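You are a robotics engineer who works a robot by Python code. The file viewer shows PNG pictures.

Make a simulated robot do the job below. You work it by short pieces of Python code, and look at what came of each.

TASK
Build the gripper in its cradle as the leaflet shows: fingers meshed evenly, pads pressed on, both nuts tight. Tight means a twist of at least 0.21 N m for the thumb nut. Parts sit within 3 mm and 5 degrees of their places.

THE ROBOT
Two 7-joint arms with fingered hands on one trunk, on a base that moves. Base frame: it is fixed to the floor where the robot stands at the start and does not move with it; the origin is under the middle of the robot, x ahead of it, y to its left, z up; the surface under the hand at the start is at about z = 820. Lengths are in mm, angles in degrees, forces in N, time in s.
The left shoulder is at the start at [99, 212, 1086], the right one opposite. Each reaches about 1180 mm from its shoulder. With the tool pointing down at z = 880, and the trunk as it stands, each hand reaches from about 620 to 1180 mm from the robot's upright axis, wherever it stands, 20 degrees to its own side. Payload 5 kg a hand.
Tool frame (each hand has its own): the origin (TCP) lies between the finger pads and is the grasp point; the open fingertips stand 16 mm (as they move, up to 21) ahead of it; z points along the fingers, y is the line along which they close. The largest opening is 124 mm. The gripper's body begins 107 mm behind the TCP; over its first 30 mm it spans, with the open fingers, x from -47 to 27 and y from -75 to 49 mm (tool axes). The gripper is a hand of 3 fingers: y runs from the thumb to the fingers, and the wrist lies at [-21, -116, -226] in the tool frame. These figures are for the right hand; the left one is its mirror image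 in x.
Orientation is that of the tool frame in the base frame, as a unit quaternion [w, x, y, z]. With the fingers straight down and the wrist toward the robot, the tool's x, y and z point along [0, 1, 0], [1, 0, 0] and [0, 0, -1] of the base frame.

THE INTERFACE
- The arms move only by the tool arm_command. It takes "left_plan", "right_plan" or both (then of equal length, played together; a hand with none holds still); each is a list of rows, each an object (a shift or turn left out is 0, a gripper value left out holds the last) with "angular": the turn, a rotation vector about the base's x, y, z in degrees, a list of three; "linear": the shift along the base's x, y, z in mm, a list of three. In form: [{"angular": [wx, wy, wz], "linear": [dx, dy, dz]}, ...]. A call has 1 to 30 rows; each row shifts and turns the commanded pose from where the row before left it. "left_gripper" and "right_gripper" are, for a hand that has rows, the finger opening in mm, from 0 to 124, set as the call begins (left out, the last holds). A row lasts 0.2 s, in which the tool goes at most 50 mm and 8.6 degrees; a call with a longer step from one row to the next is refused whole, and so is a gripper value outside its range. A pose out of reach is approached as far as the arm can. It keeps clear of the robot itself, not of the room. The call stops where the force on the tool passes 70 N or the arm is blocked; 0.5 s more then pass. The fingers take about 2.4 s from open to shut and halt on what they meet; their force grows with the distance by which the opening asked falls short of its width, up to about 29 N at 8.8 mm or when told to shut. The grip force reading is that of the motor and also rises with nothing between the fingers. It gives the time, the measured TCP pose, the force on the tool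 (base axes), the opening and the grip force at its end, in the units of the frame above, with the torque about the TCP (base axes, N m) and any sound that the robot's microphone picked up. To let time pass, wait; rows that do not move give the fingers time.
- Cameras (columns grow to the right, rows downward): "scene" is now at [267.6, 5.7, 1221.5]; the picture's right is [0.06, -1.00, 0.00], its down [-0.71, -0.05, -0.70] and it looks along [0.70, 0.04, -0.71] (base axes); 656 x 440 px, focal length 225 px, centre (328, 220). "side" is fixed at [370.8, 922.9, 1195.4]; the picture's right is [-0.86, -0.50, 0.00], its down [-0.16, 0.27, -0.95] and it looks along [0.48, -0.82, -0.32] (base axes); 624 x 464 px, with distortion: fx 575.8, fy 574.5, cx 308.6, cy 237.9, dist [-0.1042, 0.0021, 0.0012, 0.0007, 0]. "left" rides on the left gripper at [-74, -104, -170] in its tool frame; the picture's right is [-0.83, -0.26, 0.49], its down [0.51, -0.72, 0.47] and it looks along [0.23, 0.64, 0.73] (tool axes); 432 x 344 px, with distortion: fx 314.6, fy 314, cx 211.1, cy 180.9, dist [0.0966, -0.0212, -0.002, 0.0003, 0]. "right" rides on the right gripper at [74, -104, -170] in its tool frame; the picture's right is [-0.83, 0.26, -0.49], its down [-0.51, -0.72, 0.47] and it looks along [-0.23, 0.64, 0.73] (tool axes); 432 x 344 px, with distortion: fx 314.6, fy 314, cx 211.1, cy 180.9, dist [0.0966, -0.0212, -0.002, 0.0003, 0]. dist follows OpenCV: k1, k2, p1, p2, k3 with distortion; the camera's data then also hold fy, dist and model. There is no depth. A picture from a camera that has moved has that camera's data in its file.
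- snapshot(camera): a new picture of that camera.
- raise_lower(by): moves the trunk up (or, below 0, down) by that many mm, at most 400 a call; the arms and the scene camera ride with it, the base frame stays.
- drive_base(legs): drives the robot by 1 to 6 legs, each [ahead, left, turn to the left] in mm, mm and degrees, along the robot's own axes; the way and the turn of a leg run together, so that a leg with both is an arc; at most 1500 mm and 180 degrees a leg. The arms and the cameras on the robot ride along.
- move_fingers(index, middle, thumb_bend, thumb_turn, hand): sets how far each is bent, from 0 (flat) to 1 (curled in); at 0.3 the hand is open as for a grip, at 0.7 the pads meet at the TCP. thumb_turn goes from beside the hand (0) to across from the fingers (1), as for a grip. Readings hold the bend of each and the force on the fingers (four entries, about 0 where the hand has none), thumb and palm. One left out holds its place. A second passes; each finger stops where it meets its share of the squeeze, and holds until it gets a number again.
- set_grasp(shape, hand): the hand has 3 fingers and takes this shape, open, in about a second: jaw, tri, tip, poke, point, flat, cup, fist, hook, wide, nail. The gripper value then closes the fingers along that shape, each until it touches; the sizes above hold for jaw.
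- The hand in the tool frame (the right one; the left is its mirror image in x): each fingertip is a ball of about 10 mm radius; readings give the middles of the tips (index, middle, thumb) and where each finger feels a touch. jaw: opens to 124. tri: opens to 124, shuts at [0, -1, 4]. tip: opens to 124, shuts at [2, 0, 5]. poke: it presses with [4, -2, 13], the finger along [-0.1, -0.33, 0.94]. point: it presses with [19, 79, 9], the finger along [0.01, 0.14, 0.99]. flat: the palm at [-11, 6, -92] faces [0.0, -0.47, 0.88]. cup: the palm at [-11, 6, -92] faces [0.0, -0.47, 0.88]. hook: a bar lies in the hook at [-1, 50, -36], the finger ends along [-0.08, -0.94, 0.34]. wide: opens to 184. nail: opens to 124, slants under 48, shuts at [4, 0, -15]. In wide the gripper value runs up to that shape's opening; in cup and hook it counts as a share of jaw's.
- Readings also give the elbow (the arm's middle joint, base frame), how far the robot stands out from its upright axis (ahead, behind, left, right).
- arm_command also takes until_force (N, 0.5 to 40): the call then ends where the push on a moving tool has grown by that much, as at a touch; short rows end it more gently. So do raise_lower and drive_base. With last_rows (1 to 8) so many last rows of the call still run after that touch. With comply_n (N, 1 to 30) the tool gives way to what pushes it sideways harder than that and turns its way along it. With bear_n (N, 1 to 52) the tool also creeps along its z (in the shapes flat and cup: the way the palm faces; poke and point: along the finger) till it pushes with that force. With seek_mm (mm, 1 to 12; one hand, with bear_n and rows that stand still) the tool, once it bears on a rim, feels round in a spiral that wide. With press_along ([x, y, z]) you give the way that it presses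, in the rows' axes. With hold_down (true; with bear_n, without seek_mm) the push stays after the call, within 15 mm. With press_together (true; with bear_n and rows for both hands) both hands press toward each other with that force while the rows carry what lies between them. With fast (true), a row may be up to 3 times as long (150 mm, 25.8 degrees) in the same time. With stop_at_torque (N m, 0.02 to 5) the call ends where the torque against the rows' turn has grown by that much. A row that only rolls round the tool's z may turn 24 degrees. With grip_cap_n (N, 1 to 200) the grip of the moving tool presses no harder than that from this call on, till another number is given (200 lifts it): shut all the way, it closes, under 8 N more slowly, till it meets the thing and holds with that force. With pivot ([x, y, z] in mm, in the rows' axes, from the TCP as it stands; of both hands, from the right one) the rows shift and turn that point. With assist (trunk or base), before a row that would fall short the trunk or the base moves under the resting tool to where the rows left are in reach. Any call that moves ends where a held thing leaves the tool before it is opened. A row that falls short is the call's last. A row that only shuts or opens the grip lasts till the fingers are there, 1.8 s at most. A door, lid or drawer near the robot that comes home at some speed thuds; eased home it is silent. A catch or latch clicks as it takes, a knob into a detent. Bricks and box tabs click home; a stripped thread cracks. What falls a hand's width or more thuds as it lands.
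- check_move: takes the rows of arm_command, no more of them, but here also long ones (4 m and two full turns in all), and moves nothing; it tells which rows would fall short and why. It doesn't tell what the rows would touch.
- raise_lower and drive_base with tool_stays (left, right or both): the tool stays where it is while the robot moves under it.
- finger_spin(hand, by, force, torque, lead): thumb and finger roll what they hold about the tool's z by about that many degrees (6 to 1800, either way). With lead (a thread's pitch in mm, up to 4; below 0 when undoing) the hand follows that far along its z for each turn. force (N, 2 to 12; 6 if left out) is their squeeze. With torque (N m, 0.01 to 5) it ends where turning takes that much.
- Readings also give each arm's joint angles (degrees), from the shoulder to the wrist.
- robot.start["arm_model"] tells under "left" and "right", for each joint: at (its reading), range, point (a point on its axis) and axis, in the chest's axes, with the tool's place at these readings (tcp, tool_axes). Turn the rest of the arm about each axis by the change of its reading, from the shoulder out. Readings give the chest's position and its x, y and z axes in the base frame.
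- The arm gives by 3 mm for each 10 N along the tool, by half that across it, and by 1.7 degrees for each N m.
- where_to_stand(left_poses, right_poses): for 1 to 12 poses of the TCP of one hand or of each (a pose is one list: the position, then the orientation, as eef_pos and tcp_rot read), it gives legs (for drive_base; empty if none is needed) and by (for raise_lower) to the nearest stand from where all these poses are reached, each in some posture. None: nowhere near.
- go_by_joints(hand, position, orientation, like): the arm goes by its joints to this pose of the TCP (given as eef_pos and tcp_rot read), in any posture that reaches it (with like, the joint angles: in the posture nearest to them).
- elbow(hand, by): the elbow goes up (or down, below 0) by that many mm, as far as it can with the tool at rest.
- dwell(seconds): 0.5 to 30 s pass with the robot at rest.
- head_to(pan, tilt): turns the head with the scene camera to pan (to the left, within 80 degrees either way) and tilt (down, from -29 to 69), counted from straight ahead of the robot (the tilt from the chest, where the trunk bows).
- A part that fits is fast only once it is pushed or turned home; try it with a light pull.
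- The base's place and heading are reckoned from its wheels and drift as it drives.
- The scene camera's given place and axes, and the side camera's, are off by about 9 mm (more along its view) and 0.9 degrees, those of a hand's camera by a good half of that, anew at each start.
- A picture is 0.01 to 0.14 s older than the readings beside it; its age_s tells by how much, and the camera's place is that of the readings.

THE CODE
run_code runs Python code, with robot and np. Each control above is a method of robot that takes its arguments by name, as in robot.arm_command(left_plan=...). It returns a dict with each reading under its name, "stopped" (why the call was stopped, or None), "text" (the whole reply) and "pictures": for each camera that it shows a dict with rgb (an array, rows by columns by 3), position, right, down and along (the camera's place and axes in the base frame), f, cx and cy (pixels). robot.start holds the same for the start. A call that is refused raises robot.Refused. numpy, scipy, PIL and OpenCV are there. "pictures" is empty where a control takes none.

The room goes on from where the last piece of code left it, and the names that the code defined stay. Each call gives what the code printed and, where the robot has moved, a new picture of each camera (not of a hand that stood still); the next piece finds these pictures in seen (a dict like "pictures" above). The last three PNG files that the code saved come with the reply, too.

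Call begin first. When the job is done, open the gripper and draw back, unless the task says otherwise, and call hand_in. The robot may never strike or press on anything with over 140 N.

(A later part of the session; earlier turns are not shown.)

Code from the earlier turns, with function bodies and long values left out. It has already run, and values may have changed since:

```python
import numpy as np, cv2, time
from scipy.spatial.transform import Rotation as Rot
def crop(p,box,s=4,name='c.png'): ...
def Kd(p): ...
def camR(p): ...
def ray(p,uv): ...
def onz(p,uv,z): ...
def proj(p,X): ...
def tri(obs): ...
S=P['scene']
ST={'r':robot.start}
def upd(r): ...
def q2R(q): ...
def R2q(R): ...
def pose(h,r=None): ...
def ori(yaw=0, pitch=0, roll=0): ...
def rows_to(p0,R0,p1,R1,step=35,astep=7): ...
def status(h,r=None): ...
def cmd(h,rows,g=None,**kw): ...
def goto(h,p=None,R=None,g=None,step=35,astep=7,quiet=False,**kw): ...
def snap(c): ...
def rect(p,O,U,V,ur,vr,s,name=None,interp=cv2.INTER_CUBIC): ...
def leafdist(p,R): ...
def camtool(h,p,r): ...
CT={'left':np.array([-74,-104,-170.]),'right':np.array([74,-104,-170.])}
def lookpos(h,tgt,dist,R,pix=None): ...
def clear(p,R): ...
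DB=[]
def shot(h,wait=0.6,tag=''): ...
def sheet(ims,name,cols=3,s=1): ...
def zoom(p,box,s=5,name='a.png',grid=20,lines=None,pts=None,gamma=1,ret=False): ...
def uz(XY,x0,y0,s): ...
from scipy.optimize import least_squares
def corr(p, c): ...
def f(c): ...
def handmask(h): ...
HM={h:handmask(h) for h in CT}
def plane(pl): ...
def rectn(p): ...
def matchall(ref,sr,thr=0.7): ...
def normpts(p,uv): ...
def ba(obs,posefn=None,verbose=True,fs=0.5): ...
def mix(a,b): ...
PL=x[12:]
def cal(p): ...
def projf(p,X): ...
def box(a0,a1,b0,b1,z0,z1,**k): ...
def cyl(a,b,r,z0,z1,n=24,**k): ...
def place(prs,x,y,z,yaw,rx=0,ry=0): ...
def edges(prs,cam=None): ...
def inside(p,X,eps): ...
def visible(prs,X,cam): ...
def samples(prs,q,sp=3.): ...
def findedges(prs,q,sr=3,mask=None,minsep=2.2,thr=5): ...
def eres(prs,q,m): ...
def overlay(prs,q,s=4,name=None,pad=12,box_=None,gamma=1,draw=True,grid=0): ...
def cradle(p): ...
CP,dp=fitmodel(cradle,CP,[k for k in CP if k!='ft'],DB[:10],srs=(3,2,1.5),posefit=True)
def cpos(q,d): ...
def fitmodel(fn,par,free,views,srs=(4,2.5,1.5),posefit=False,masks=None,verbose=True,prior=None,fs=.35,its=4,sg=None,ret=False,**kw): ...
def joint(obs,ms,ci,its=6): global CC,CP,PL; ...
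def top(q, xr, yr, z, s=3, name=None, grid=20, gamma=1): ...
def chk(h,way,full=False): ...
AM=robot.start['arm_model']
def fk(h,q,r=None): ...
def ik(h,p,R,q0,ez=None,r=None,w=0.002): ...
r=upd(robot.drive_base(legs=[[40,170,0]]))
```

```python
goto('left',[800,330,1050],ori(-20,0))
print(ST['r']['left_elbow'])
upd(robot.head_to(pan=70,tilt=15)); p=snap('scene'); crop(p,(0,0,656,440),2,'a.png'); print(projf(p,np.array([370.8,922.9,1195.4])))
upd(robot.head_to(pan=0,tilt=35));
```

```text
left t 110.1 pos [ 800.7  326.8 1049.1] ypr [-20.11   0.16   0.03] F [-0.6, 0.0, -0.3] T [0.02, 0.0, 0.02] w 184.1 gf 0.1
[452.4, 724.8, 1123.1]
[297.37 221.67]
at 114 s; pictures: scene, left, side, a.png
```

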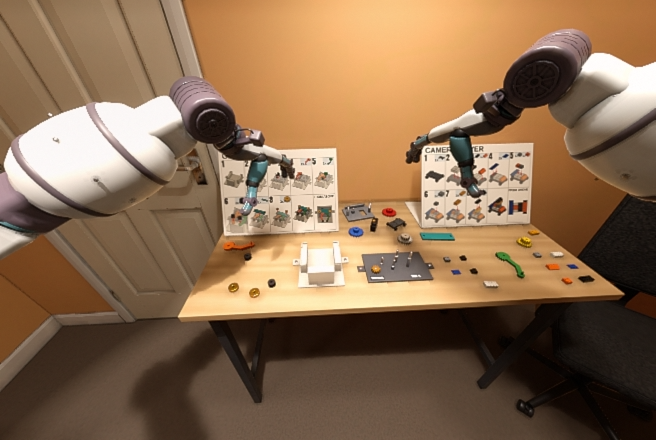

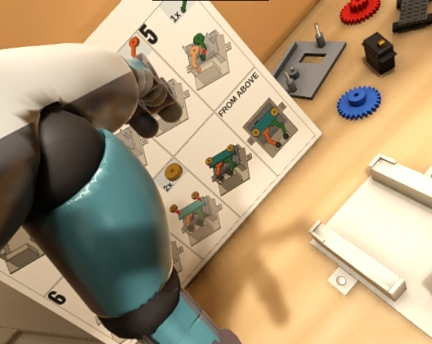

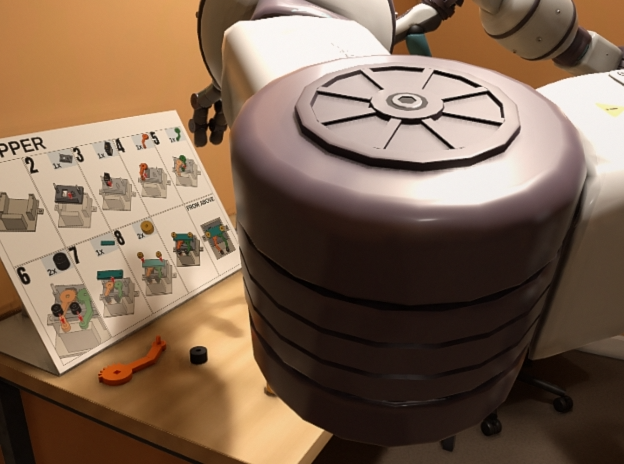

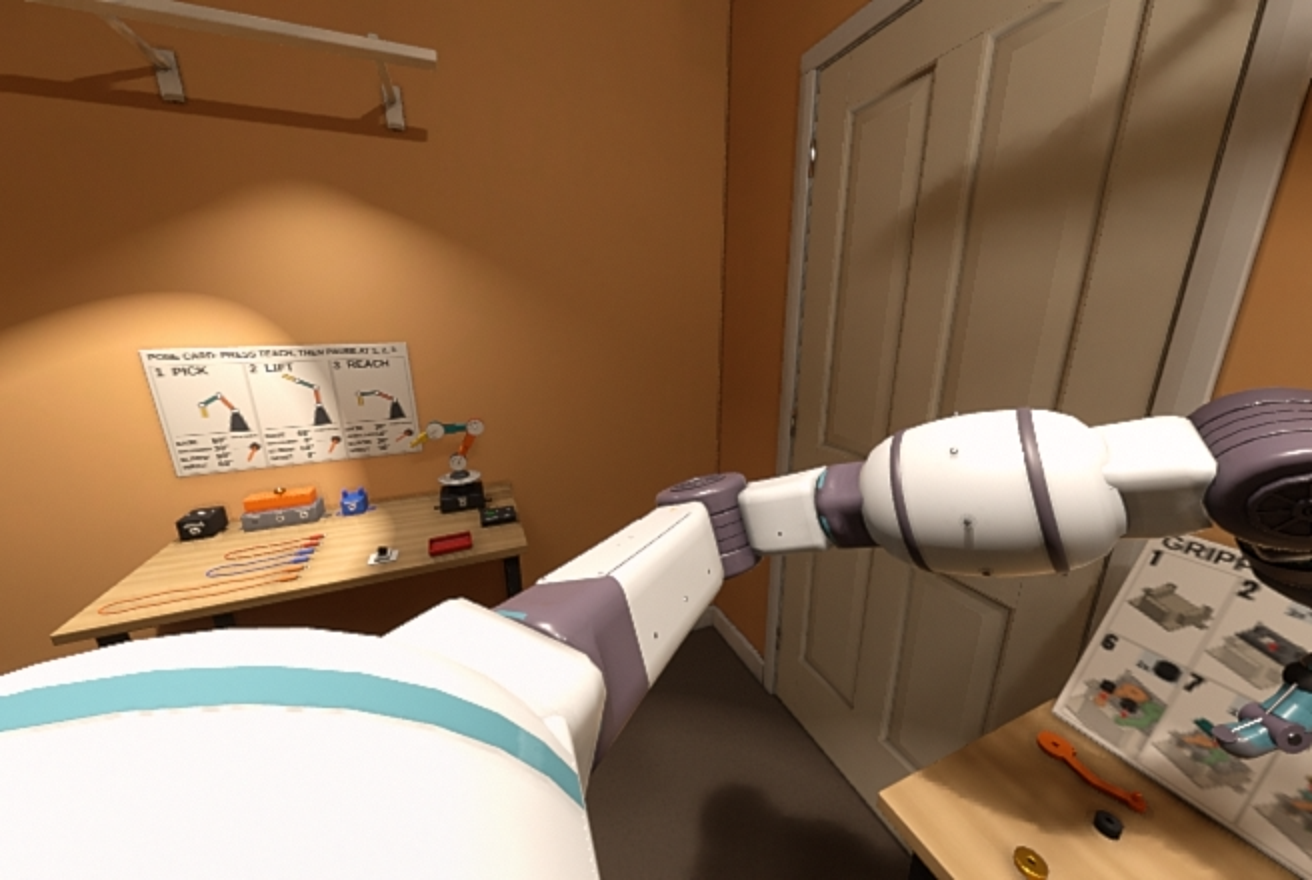

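```python
CMD={h:None for h in CT}
def cur(h):
    p,R=pose(h)
    if CMD[h] is not None and np.linalg.norm(CMD[h][0]-p)<3.0 and (CMD[h][1]*R.inv()).magnitude()<np.radians(1): return CMD[h]
    return p,R
def cmd(h,rows,g=None,**kw):
    a={h+'_plan':rows}; p,R=cur(h); p=p.copy()
    if g is not None: a[h+'_gripper']=float(g)
    r=upd(robot.arm_command(**a,**kw))
    for w in rows: p=p+np.array(w.get('linear',[0,0,0])); R=Rot.from_rotvec(w.get('angular',[0,0,0]),degrees=True)*R
    CMD[h]=None if (r['stopped'] or any(k in kw for k in('bear_n','comply_n','pivot','seek_mm'))) else (p,R)
    if 'short' in r['text']: print([l for l in r['text'].split('\n') if 'short' in l])
    return r
def goto(h,p=None,R=None,g=None,step=35,astep=7,quiet=False,settle=0,**kw):
    p0,R0=cur(h)
    if p is None:p=p0
    if R is None:R=R0
    rows=rows_to(p0,R0,p,R,step,astep)+[{'linear':[0,0,0]}]*settle
    while rows:
        r=cmd(h,rows[:30],g,**kw); rows=rows[30:]
        if r['stopped']: break
    if not quiet: status(h)
    return r
# clearance: spheres of the hand (right; left mirrored) against leaflets, wall, and a level over the table
def spheres(h,w=124):
    f=w/2+10; L=[]
    for x in(9,-16):
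        L+=[(x,f,4 if w<130 else -19,11),(x,max(f*.8+22,0),-30,16),(x,f*.5+30,-62,17),(x,25,-100,20)]
    L+=[(0,-f,2 if w<130 else -20,11),(0,-f*.8-12,-35,16),(0,-50,-85,22),(-5,-20,-125,36),(-15,-60,-165,45),(-21,-116,-226,62),(74,-104,-170,25)]
    L=np.array(L,float)
    if h=='left': L[:,0]*=-1
    return L
LO1,LU1,LV1=plane(PL); LN1=np.cross(LU1,LV1)
def clr(h,p,R,w=124):
    S_=spheres(h,w); X=R.apply(S_[:,:3])+p; r=S_[:,3]; out={}
    for nm,u0,u1 in(('leaf',-5,410),('leaf2',722,1140)):
        D=X-LO1; u,v,n=D@LU1,D@LV1,D@LN1
        out[nm]=int((np.sqrt(np.maximum(np.maximum(u0-u,u-u1),0)**2+np.maximum(v-297,0)**2+np.maximum(n,0)**2)-r).min())
    out['wall']=int((1157-0.05*X[:,1]-X[:,0]-r).min()); out['zmin']=int((X[:,2]-r).min()); return out
n2=len(DB)
for yaw,pi,ro,d in [(-20,0,0,340),(-60,0,0,340),(-40,-20,0,330)]:
    R=ori(yaw,pi,ro);p=lookpos('left',[775,205,850],d,R); print(clr('left',p,R,184)); goto('left',p,R); shot('left',0.8)
CP2,dp=fitmodel(cradle,CP,['x','y','z','yaw'],DB[n2:],srs=(9,5,2.5,1.5),posefit=True); print(dp)
overlay(cradle(CP2),cal(DB[-1]),4,'a.png')
views=[]
for yaw,pi,ro,d in [(-30,0,0,380),(-10,0,0,340),(10,0,0,340),(30,0,0,340),(20,-12,10,340),(-10,-12,10,360),(-10,10,-10,360)]:
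    R=ori(yaw,pi,ro);p=lookpos('left',[1030,40,835],d,R); print(p,clr('left',p,R,184));views.append((p,R))
```

```text
{'leaf': 160, 'leaf2': 462, 'wall': 299, 'zmin': 971}
left t 114.9 pos [723.8 310.9 965.1] ypr [-19.95  -0.16  -0.03] F [0.0, -0.9, -0.9] T [-0.01, -0.04, 0.0] w 184.1 gf 0.2
{'leaf': 126, 'leaf2': 412, 'wall': 259, 'zmin': 971}
left t 118.0 pos [803.7 320.3 964. ] ypr [-59.87   0.05  -0.25] F [0.0, 0.0, -0.3] T [-0.01, 0.01, 0.03] w 184.1 gf 0.1
{'leaf': 95, 'leaf2': 391, 'wall': 237, 'zmin': 947}
left t 120.2 pos [798.9 293.3 975.6] ypr [-39.98 -20.06   0.07] F [0.0, -0.2, 1.4] T [0.0, -0.01, -0.01] w 184.1 gf 0.1
x=791.27(0.36) y=204.70(0.36) z=822.00(0.34) yaw=2.70(0.06)
 n [481, 459, 361] med [0.13 0.16 0.13]
[[ 0.01  0.03  0.03  0.11 -0.35 -0.03]
 [-0.03  0.05  0.03  0.23  0.07  0.12]
 [-0.06 -0.01 -0.02 -0.2   0.32 -0.1 ]]
[979.96 164.56 981.38] {'leaf': -1, 'leaf2': 250, 'wall': 56, 'zmin': 989}
[961.97 135.12 948.06] {'leaf': -3, 'leaf2': 254, 'wall': 67, 'zmin': 956}
[933.54 106.12 948.06] {'leaf': -7, 'leaf2': 260, 'wall': 98, 'zmin': 956}
[916.74  69.14 948.06] {'leaf': 14, 'leaf2': 229, 'wall': 124, 'zmin': 956}
[956.91  78.3  975.17] {'leaf': 8, 'leaf2': 197, 'wall': 73, 'zmin': 959}
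[978.17 108.63 993.6 ] {'leaf': 35, 'leaf2': 218, 'wall': 49, 'zmin': 978}
[936.88 161.65 930.3 ] {'leaf': -16, 'leaf2': 288, 'wall': 96, 'zmin': 920}
at 121 s; pictures: scene, left, side, a.png
```

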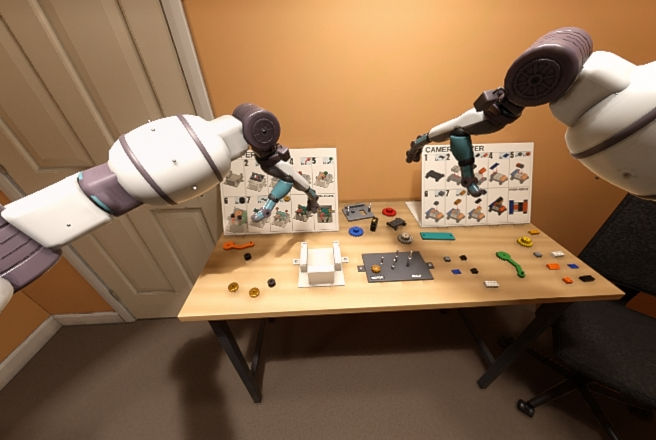

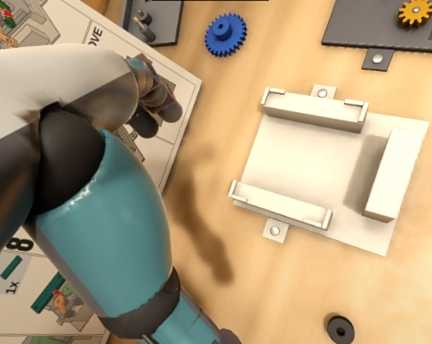

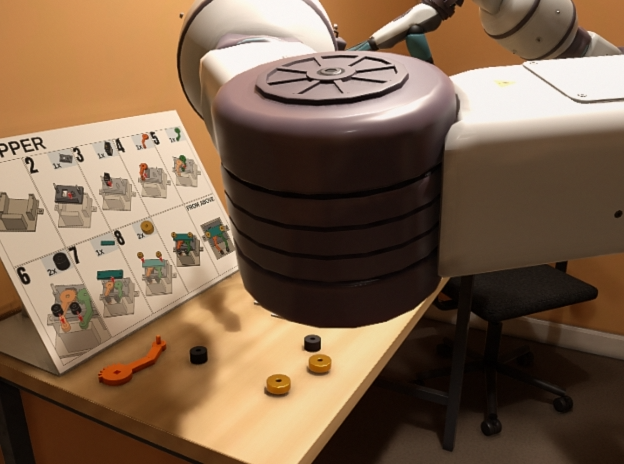

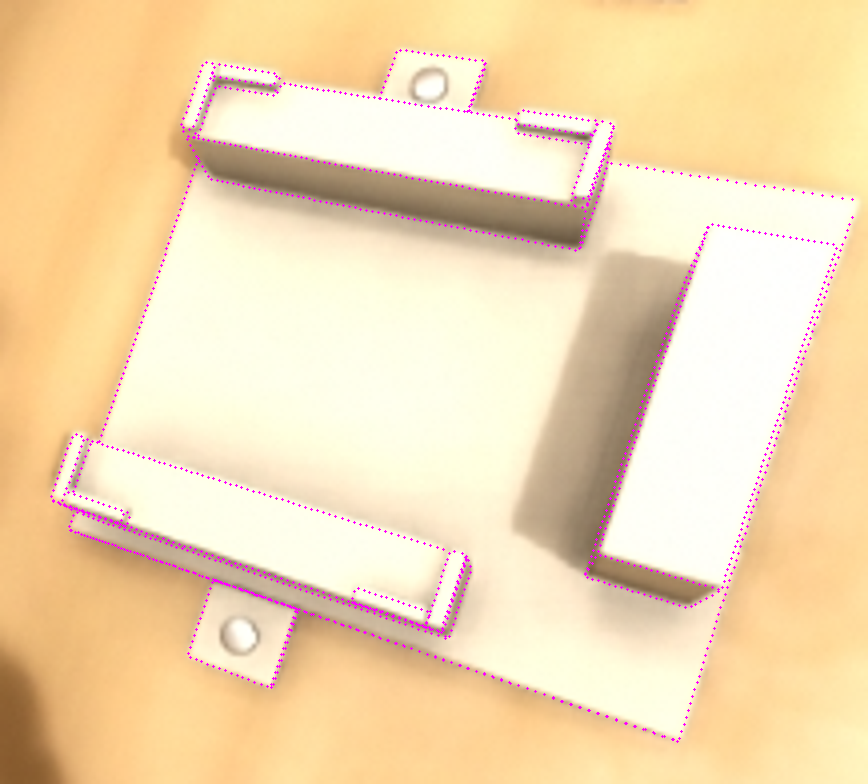

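```python
CP_old=dict(CP); CP=dict(CP2)
def shot(h,wait=0.6,tag=''):
    if wait: upd(robot.dwell(seconds=wait))
    p=robot.snapshot(camera=h)['pictures'][h]; rr=ST['r']
    p['h']=h; p['tag']=tag;p['r']={k:v for k,v in rr.items() if k not in('pictures','text')}; p['cmd']={k:CMD[k] for k in CMD}; p['i']=len(DB)
    if h in CT: p['tcp']=np.array(rr[h+'_eef_pos']); p['q']=rr[h+'_tcp_rot']
    DB.append(p); return p
def pathclr(h,way,w=124):
    p0,R0=cur(h); out=[]
    for p,R in way:
        m=None
        for s in np.linspace(0,1,12):
            c=clr(h,p0+(np.array(p)-p0)*s,Rot.from_rotvec((R*R0.inv()).as_rotvec()*s)*R0,w); m=c if m is None else {k:min(m[k],c[k]) for k in c}
        print(np.round(p,1),m); p0=np.array(p,float);R0=R
goto('right',[740,-300,1100],ori(0,0))
views=[]
for yaw,pi,ro,d,px in [(-45,0,0,380,(270,90)),(-20,0,0,350,(270,90)),(10,-10,0,340,(280,90)),(35,-5,0,330,(270,110)),(55,0,0,350,(290,130)),(20,-20,10,350,(280,90)),(-20,-20,10,350,(270,90))]:
    R=ori(yaw,pi,ro);p=lookpos('left',[1030,40,835],d,R,px); views.append((p,R))
pathclr('left',views,184)
chk('left',views);
```

```text
right t 122.9 pos [ 739.8 -299.8 1099.1] ypr [0.08 0.   0.16] F [-0.3, 0.9, -0.1] T [0.02, -0.01, 0.01] w 183.9 gf 0.0
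[970.2 239.6 911.6] {'leaf': -17, 'leaf2': 307, 'wall': 77, 'zmin': 919}
[912.1 185.9 892.1] {'leaf': -17, 'leaf2': 291, 'wall': 77, 'zmin': 900}
[876.6 119.  914.4] {'leaf': -16, 'leaf2': 279, 'wall': 117, 'zmin': 900}
[875.   35.9 903.4] {'leaf': 1, 'leaf2': 217, 'wall': 150, 'zmin': 902}
[880.3 -11.3 925.9] {'leaf': 38, 'leaf2': 177, 'wall': 169, 'zmin': 902}
[885.1  86.4 962.1] {'leaf': 16, 'leaf2': 177, 'wall': 145, 'zmin': 932}
[940.8 163.4 958.6] {'leaf': -3, 'leaf2': 239, 'wall': 87, 'zmin': 928}
left every row is in reach
at 123 s; pictures: scene, right, side
```

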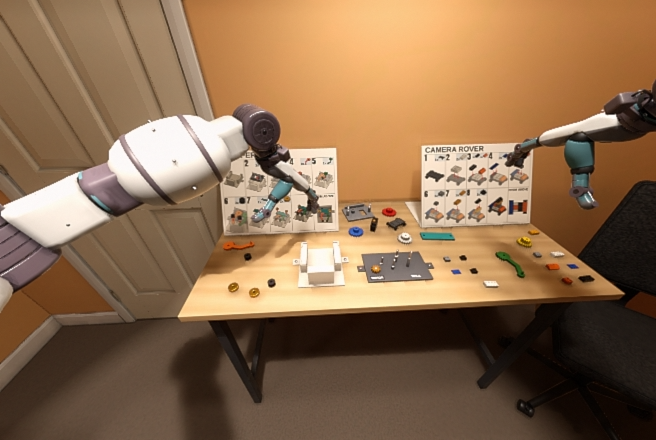

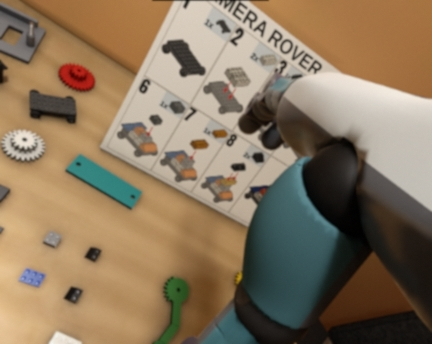

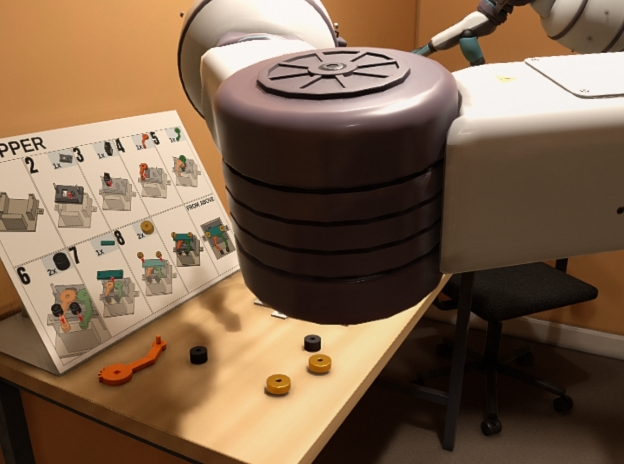

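```python
r=upd(robot.move_fingers(index=1,middle=1,hand='left')); print(r['left_fingertips'],r['left_bend'])
_sph=spheres
def spheres(h,w=124):
    if w!='curl': return _sph(h,w)
    L=_sph(h,184); L[[0,4],1:]=[0,-60,14]; L[[1,5],1:]=[30,-35,18]; L[[2,6],1:]=[38,-65,18]; return L
views=[]
for yaw,pi,ro,d,px in [(-45,0,0,330,(270,120)),(-20,0,0,310,(270,120)),(10,-10,0,300,(290,130)),(35,-5,0,300,(290,130)),(55,0,0,310,(290,130)),(20,-20,10,310,(290,130)),(-20,-20,10,310,(280,120))]:
    R=ori(yaw,pi,ro)
    while True:
        p=lookpos('left',[1030,40,835],d,R,px); c=clr('left',p,R,'curl')
        if c['leaf']>=35 and c['zmin']>=915: break
        d+=5
    print(d,end=' '); views.append((p,R))
views=[([830,200,990],ori(-45))]+views
pathclr('left',views,'curl')
chk('left',views);
```

```text
[[-16.4, 49.9, 0.6], [14.2, 54.4, -4.6], [1.4, -102.9, -20.0]] [0.45, 0.44, 0.0, 1.0]
430 360 320 310 325 315 380 [830 200 990] {'leaf': 148, 'leaf2': 372, 'wall': 261, 'zmin': 979}
[947.3 239.6 968.8] {'leaf': 35, 'leaf2': 362, 'wall': 142, 'zmin': 977}
[916.7 167.6 919.3] {'leaf': 35, 'leaf2': 304, 'wall': 142, 'zmin': 928}
[921.1 113.7 921.2] {'leaf': 35, 'leaf2': 265, 'wall': 162, 'zmin': 928}
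[899.5  59.6 904.6] {'leaf': 35, 'leaf2': 208, 'wall': 162, 'zmin': 918}
[891.    1.5 907.2] {'leaf': 76, 'leaf2': 160, 'wall': 194, 'zmin': 916}
[936.3  89.5 945.6] {'leaf': 37, 'leaf2': 160, 'wall': 134, 'zmin': 916}
[951.2 145.3 999.4] {'leaf': 35, 'leaf2': 198, 'wall': 124, 'zmin': 948}
left every row is in reach
at 124 s; pictures: scene, left, side
```

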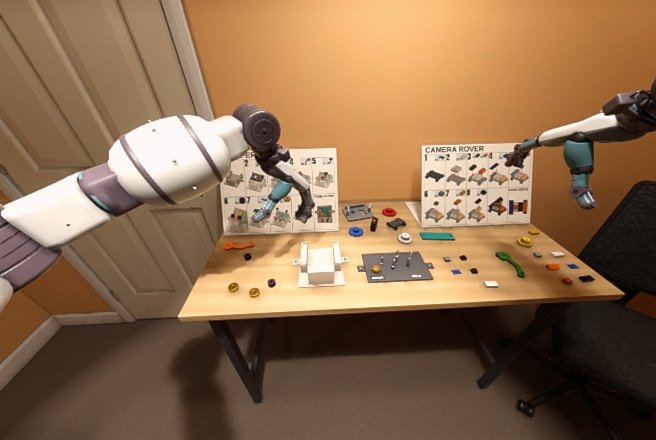

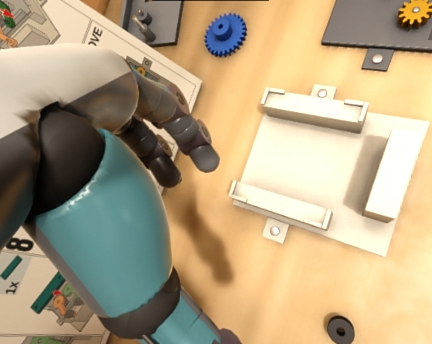

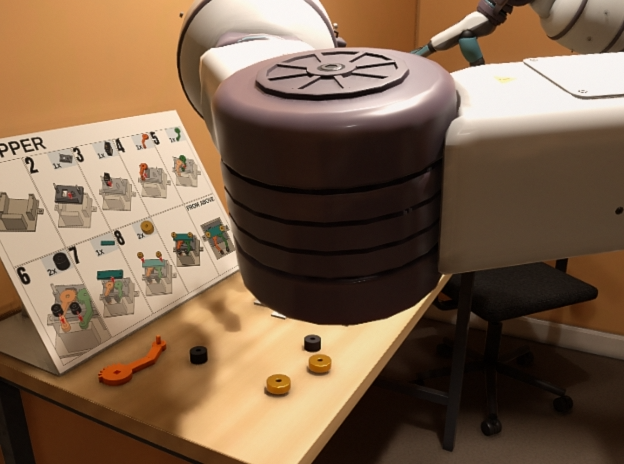

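```python
r=upd(robot.dwell(seconds=3)); print(r['left_fingertips'],r['left_bend'])
assert r['left_bend'][0]>0.9
n3=len(DB)
for k,(p,R) in enumerate(views):
    r=goto('left',p,R,quiet=True)
    if r['stopped']:break
    if k: s=shot('left',0.6); print(s['tcp']-p,ST['r']['left_elbow'],ST['r']['left_force'])
sheet(DB[n3:],'a.png',4)
```

```text
[[-7.5, -15.4, -59.5], [13.3, -8.8, -69.3], [1.4, -102.9, -20.0]] [0.95, 1.0, 0.0, 1.0]
[0.91 1.28 1.13] [539.8, 601.6, 1100.9] [0.5, -0.3, 0.3]
[0.33 1.47 1.81] [546.7, 575.7, 1077.6] [0.4, 0.8, -0.9]
[-1.08  1.    3.19] [583.5, 477.4, 1097.8] [0.2, -0.6, 1.3]
[ 0.32  0.68 -0.54] [594.1, 406.3, 1083.5] [0.2, -0.1, -0.7]
[ 1.33  2.05 -1.72] [591.2, 311.0, 1118.7] [-0.1, 0.2, -0.1]
[ 0.73  0.49 -1.02] [601.8, 375.6, 1158.9] [0.1, -0.7, -0.8]
[0.71 0.31 0.54] [596.8, 441.1, 1183.8] [0.2, 0.8, -0.2]
at 143 s; pictures: scene, left, side, a.png
```

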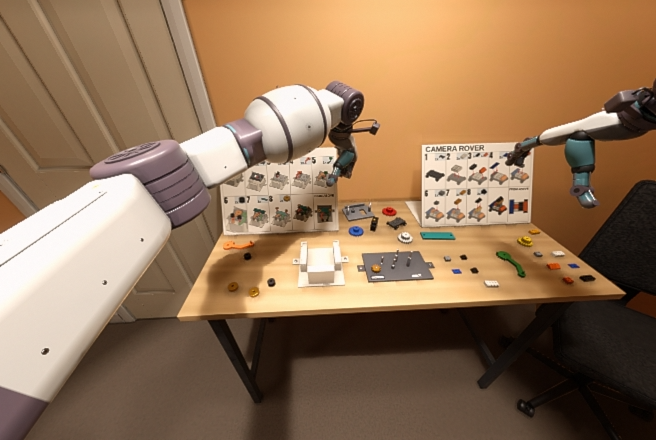

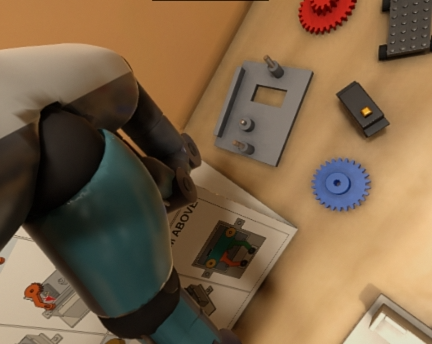

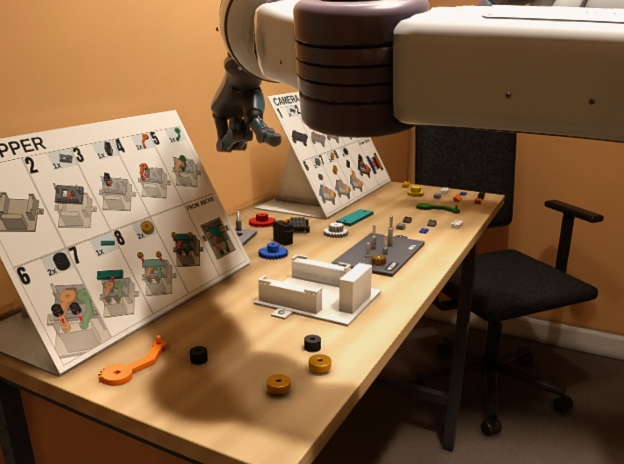

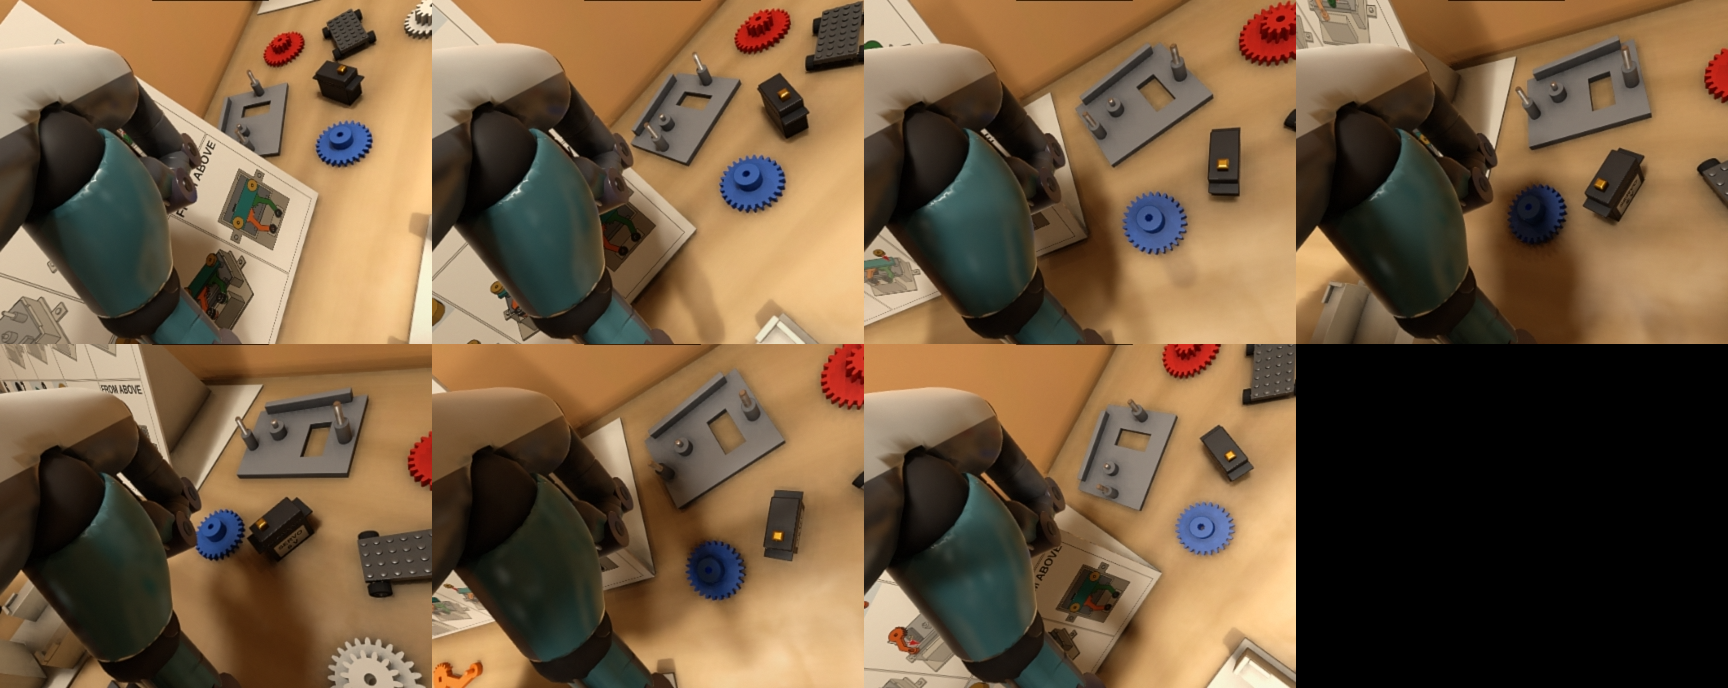

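```python
V3=DB[n3:n3+7]
def around(q,X,half,s=7,gamma=.7,grid=10,name=None,**k):
    u=projf(cal(q),np.array(X,float)); return zoom(q,(u[0]-half,u[1]-half,u[0]+half,u[1]+half),s,name,grid=grid,gamma=gamma,**k)
sheet([around(V3[i],[963,12,842],45,7,.55,0) for i in(0,1,2,3,4,5)],'a.png',3)
sheet([around(V3[i],[1064,57,832],80,5,.8,0) for i in(1,4,5,6)],'b.png',2)
sheet([top(cal(V3[5]),(990,1140),(-20,140),826,5,grid=10),top(cal(V3[5]),(920,1010),(-30,60),860,8,grid=10,gamma=.6)],'c.png',2)
```

```text
at 143 s; pictures: a.png, b.png, c.png
```

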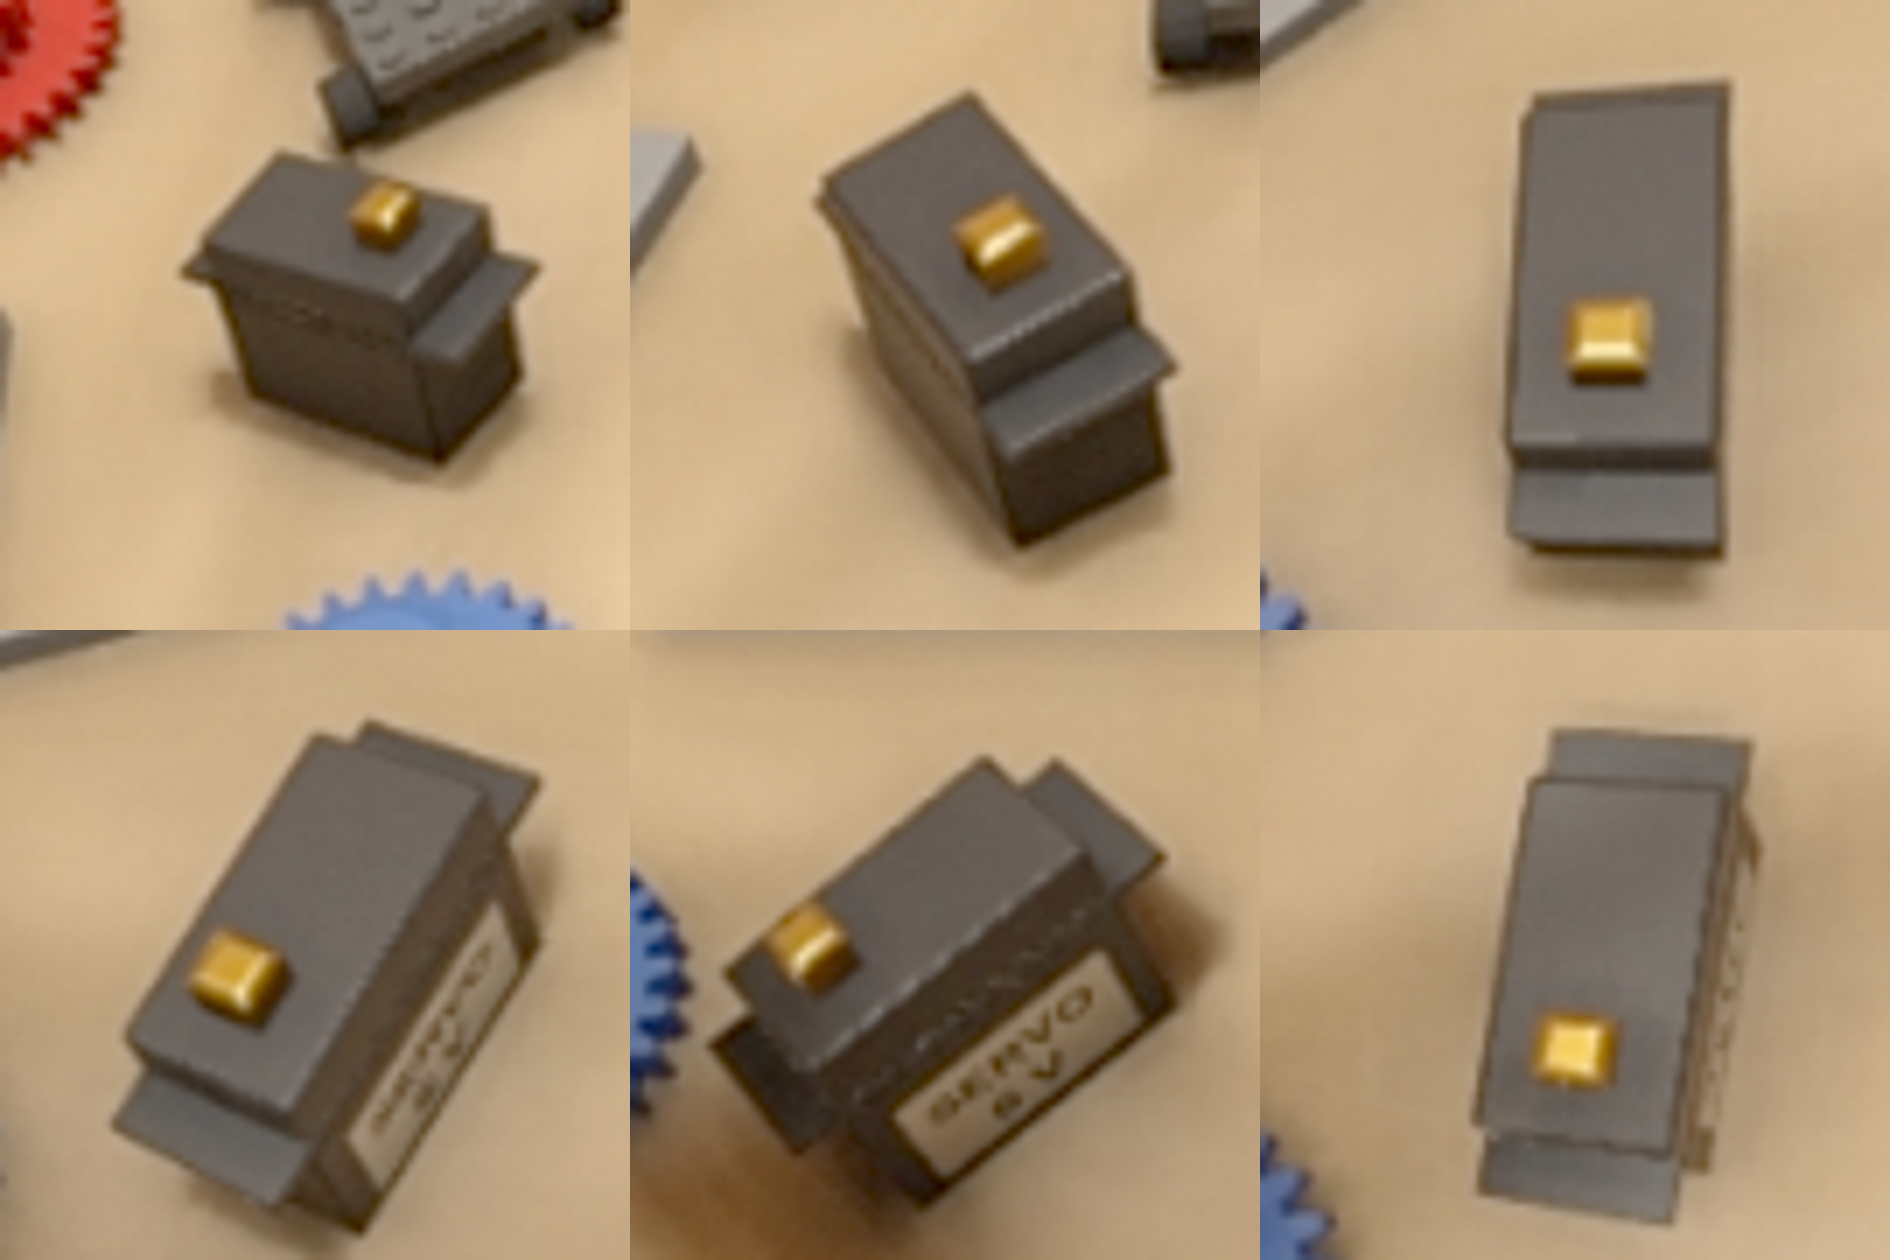

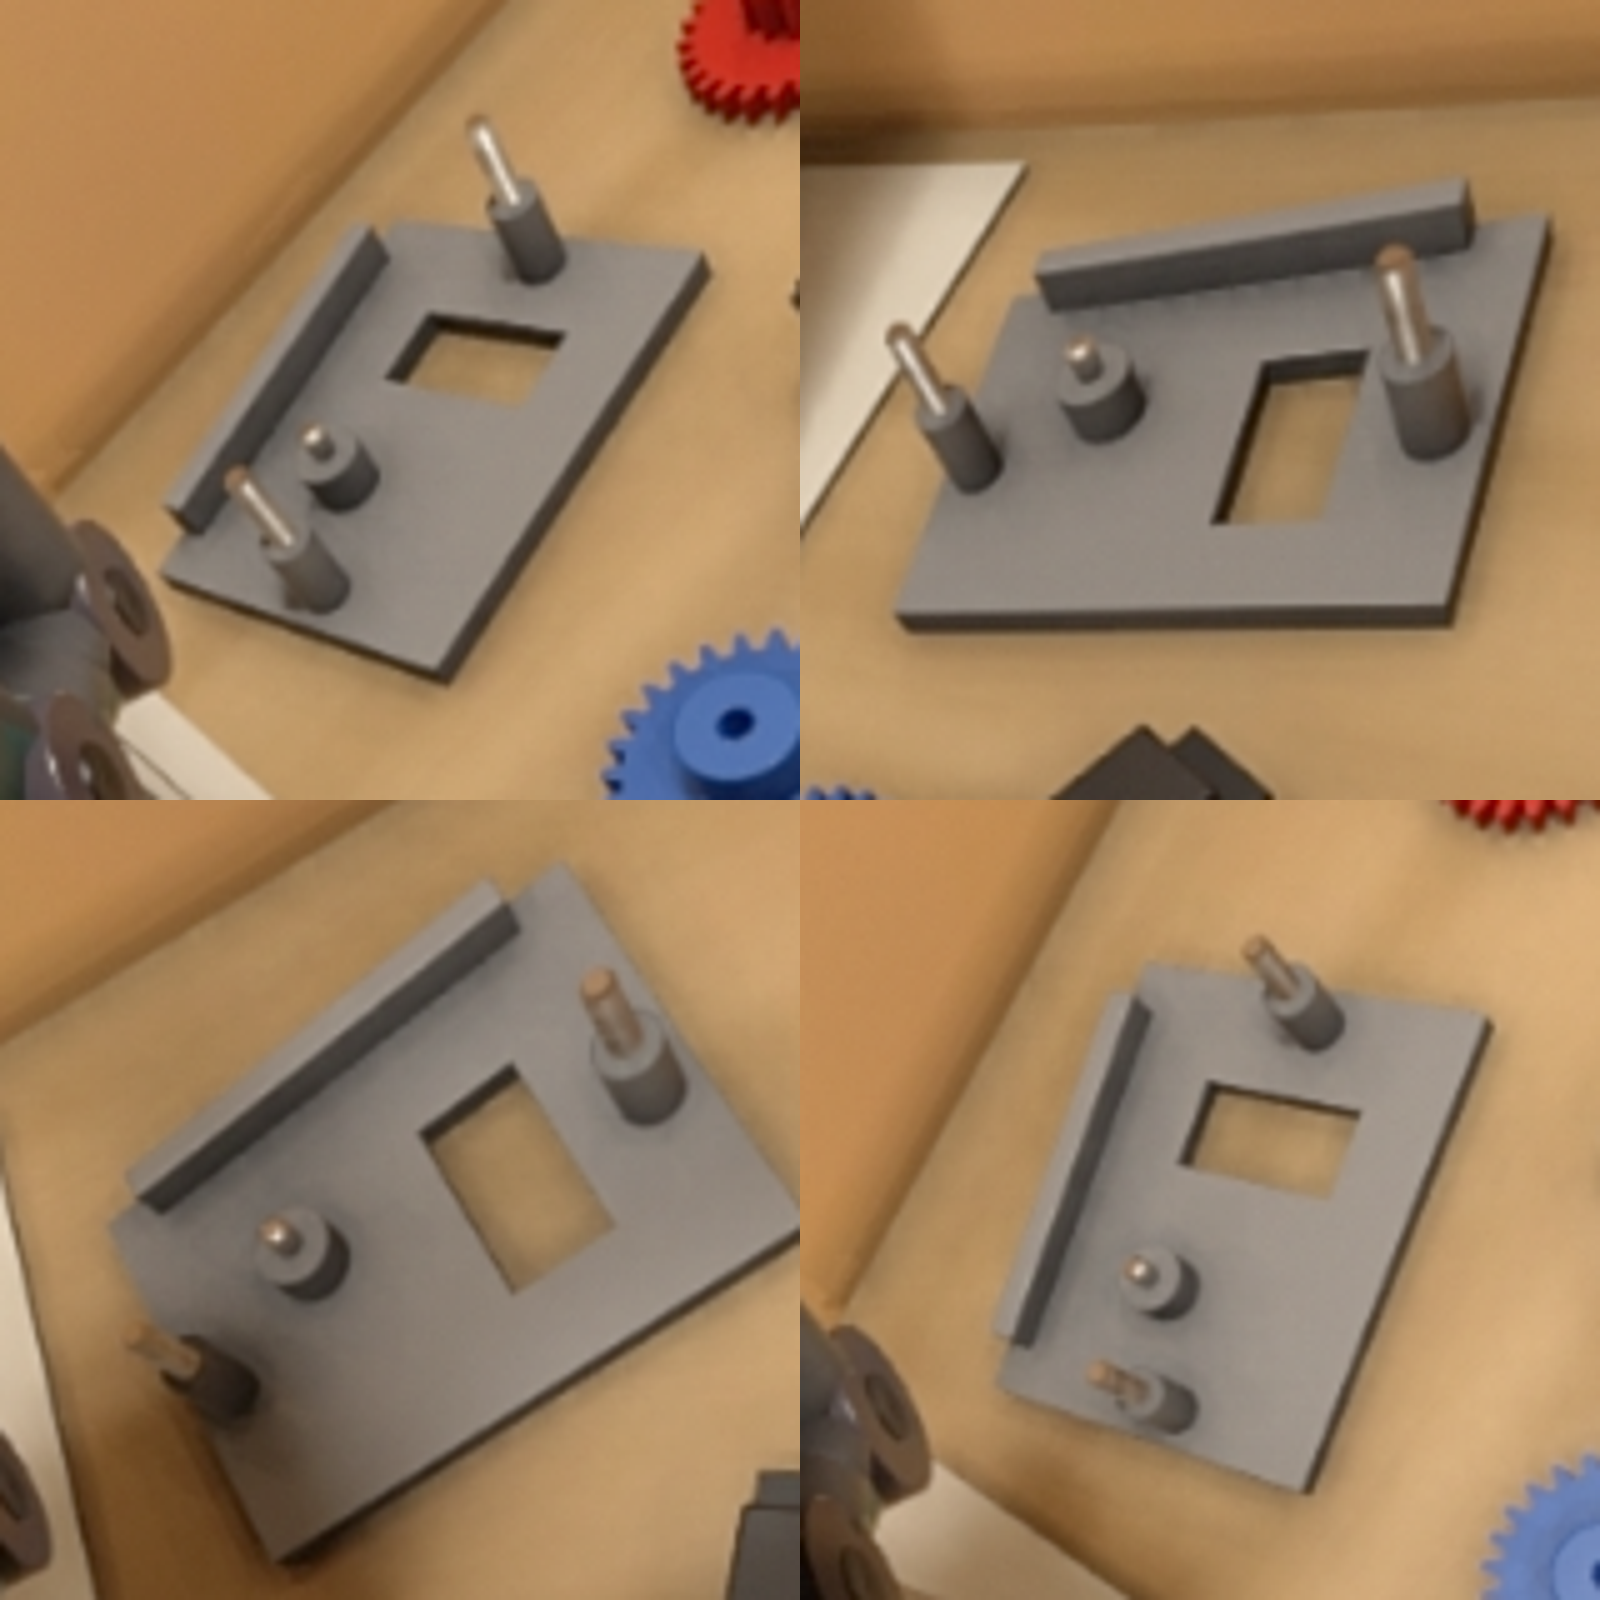

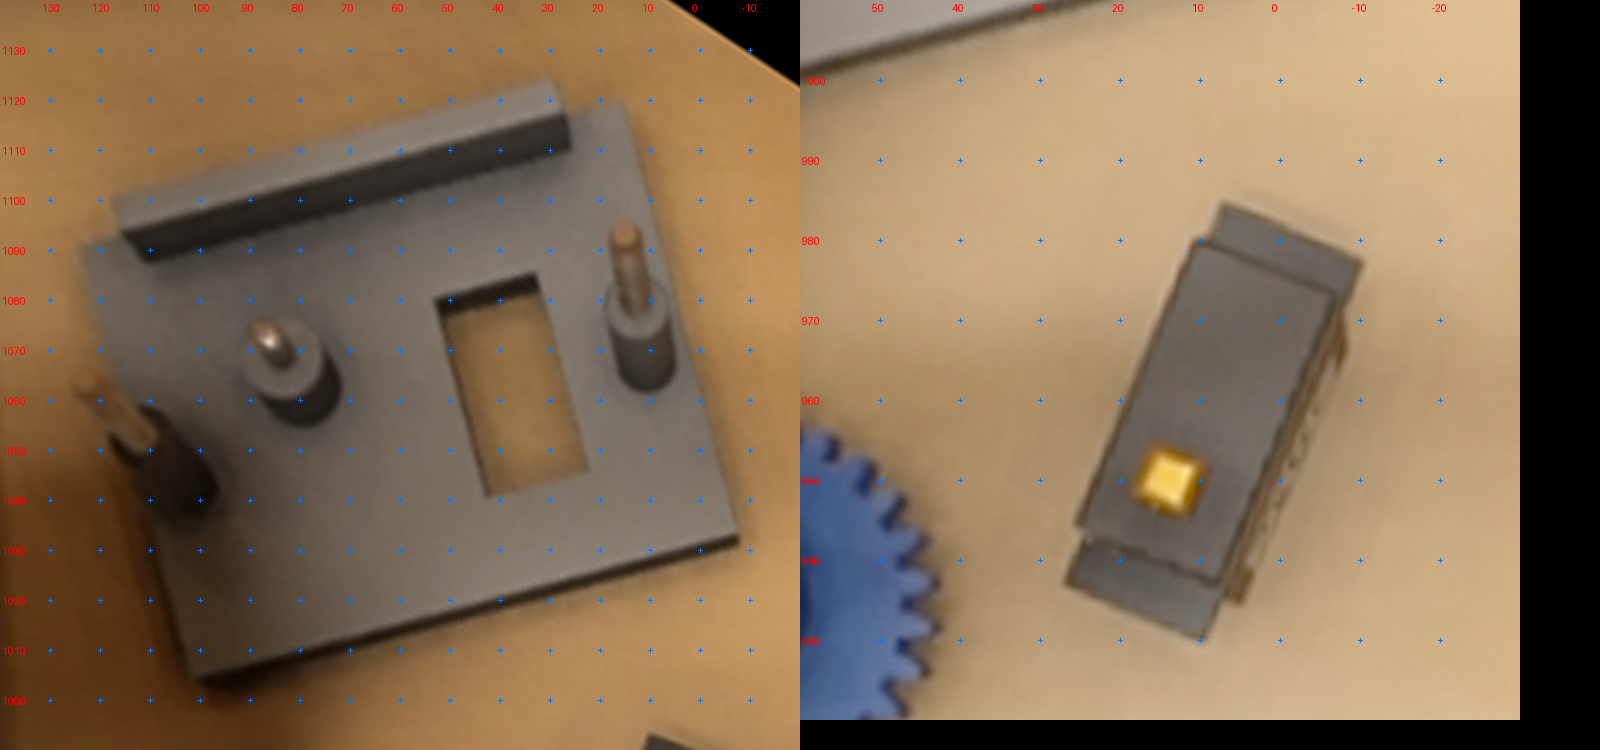

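```python
def pl_parts(p):
    t=p['t']
    L=[box(-p['A'],p['A'],-p['W'],p['W'],0,t),box(p['wa']-p['wl'],p['wa']+p['wl'],p['wb']-p['ww'],p['wb']+p['ww'],0,t,hole=True),
       box(p['r0'],p['r1'],-p['rw'],p['rw'],t,p['rz']),cyl(p['ba'],p['bb'],p['br'],t,p['bz']),cyl(p['ba'],p['bb'],p['pr'],p['bz'],p['pz'],n=10,use='v')]
    for s in(1,-1): L+=[cyl(p['sa'],s*p['sb'],p['or'],t,p['oz'],n=16),cyl(p['sa'],s*p['sb'],p['sr'],p['oz'],p['sz'],n=10,use='tv')]
    return L
def plate(p): return place(pl_parts(p),p['x'],p['y'],p['z'],p['yaw'],p.get('rx',0),p.get('ry',0))
def sv_parts(p):
    l,w=p['l'],p['w']
    return [box(-l,l,-w,w,0,p['h']),box(l,p['fl'],-w,w,p['f0'],p['f1']),box(-p['fl'],-l,-w,w,p['f0'],p['f1']),box(p['sa']-p['s'],p['sa']+p['s'],-p['s'],p['s'],p['h'],p['sz'])]
def servo(p): return place(sv_parts(p),p['x'],p['y'],p['z'],p['yaw'],p.get('rx',0),p.get('ry',0))
PP={'x':1062,'y':58,'z':820.5,'yaw':194.7,'A':44.8,'W':56,'t':5.5,'wa':4.2,'wb':20,'wl':20.2,'ww':10.4,'r0':-44.8,'r1':-38,'rw':44,'rz':19,'ba':-5.9,'bb':-20.5,'br':7.5,'bz':19,'pr':3,'pz':26,'sa':6,'sb':47.5,'or':6,'oz':27,'sr':3,'sz':48}
m0=HM['left'].copy(); m0[120:210,150:205]=0; HM['left']=m0
PP,dp=fitmodel(plate,PP,[k for k in PP if k!='pz'],V3[1:],srs=(4,3,2,1.5),posefit=True); print(dp)
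for v,d in zip(V3[1:],dp): v['dp']=d
sheet([overlay(plate(PP),cal(V3[i]),5) for i in(1,3,4,5)],'a.png',2)
SP=dict(x=957.5,y=8.5,z=820.5,yaw=-21,l=19.8,w=9.8,h=38,fl=26.5,f0=28,f1=30.5,sa=-9.5,s=3.6,sz=44)
SP,dp=fitmodel(servo,SP,list(SP),V3,srs=(4,3,2,1.5),thr=3)
sheet([overlay(servo(SP),cal(V3[i]),7,gamma=.55) for i in range(6)],'b.png',3)
```

```text
x=1060.40(0.62) y=57.74(0.31) z=822.16(0.82) yaw=195.03(0.06) A=44.29(0.16) W=55.68(0.15) t=7.21(0.11) wa=4.50(0.13) wb=20.00(0.10) wl=20.37(0.10) ww=10.60(0.09) r0=-43.89(0.21) r1=-37.12(0.16) rw=43.61(0.19) rz=18.65(0.17) ba=-5.55(0.19) bb=-19.88(0.12) br=7.59(0.09) bz=19.19(0.25) pr=2.88(0.25) sa=7.24(0.15) sb=46.88(0.13) or=5.86(0.06) oz=28.28(0.27) sr=2.84(0.05) sz=49.37(0.27)
 n [301, 351, 378, 398, 358, 315] med [0.07 0.07 0.08 0.11 0.1  0.12]
[[ 0.05  0.03  0.    0.22 -0.26 -0.13]
 [-0.02 -0.    0.03  0.03  0.17  0.07]
 [-0.02  0.01 -0.    0.12 -0.2   0.28]
 [ 0.   -0.03  0.03  0.02  0.05 -0.09]
 [-0.    0.01 -0.   -0.    0.08  0.1 ]
 [-0.03 -0.04 -0.01 -0.27  0.18 -0.2 ]]
x=958.43(0.07) y=9.48(0.05) z=822.12(0.24) yaw=-22.65(0.17) l=19.44(0.07) w=9.67(0.05) h=39.34(0.26) fl=26.86(0.08) f0=24.29(0.62) f1=29.76(0.28) sa=-10.07(0.16) s=3.01(0.11) sz=46.73(0.43)
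 n [97, 98, 99, 134, 111, 103, 77] med [0.29 0.21 0.17 0.3  0.22 0.4  0.36]
at 143 s; pictures: a.png, b.png
```

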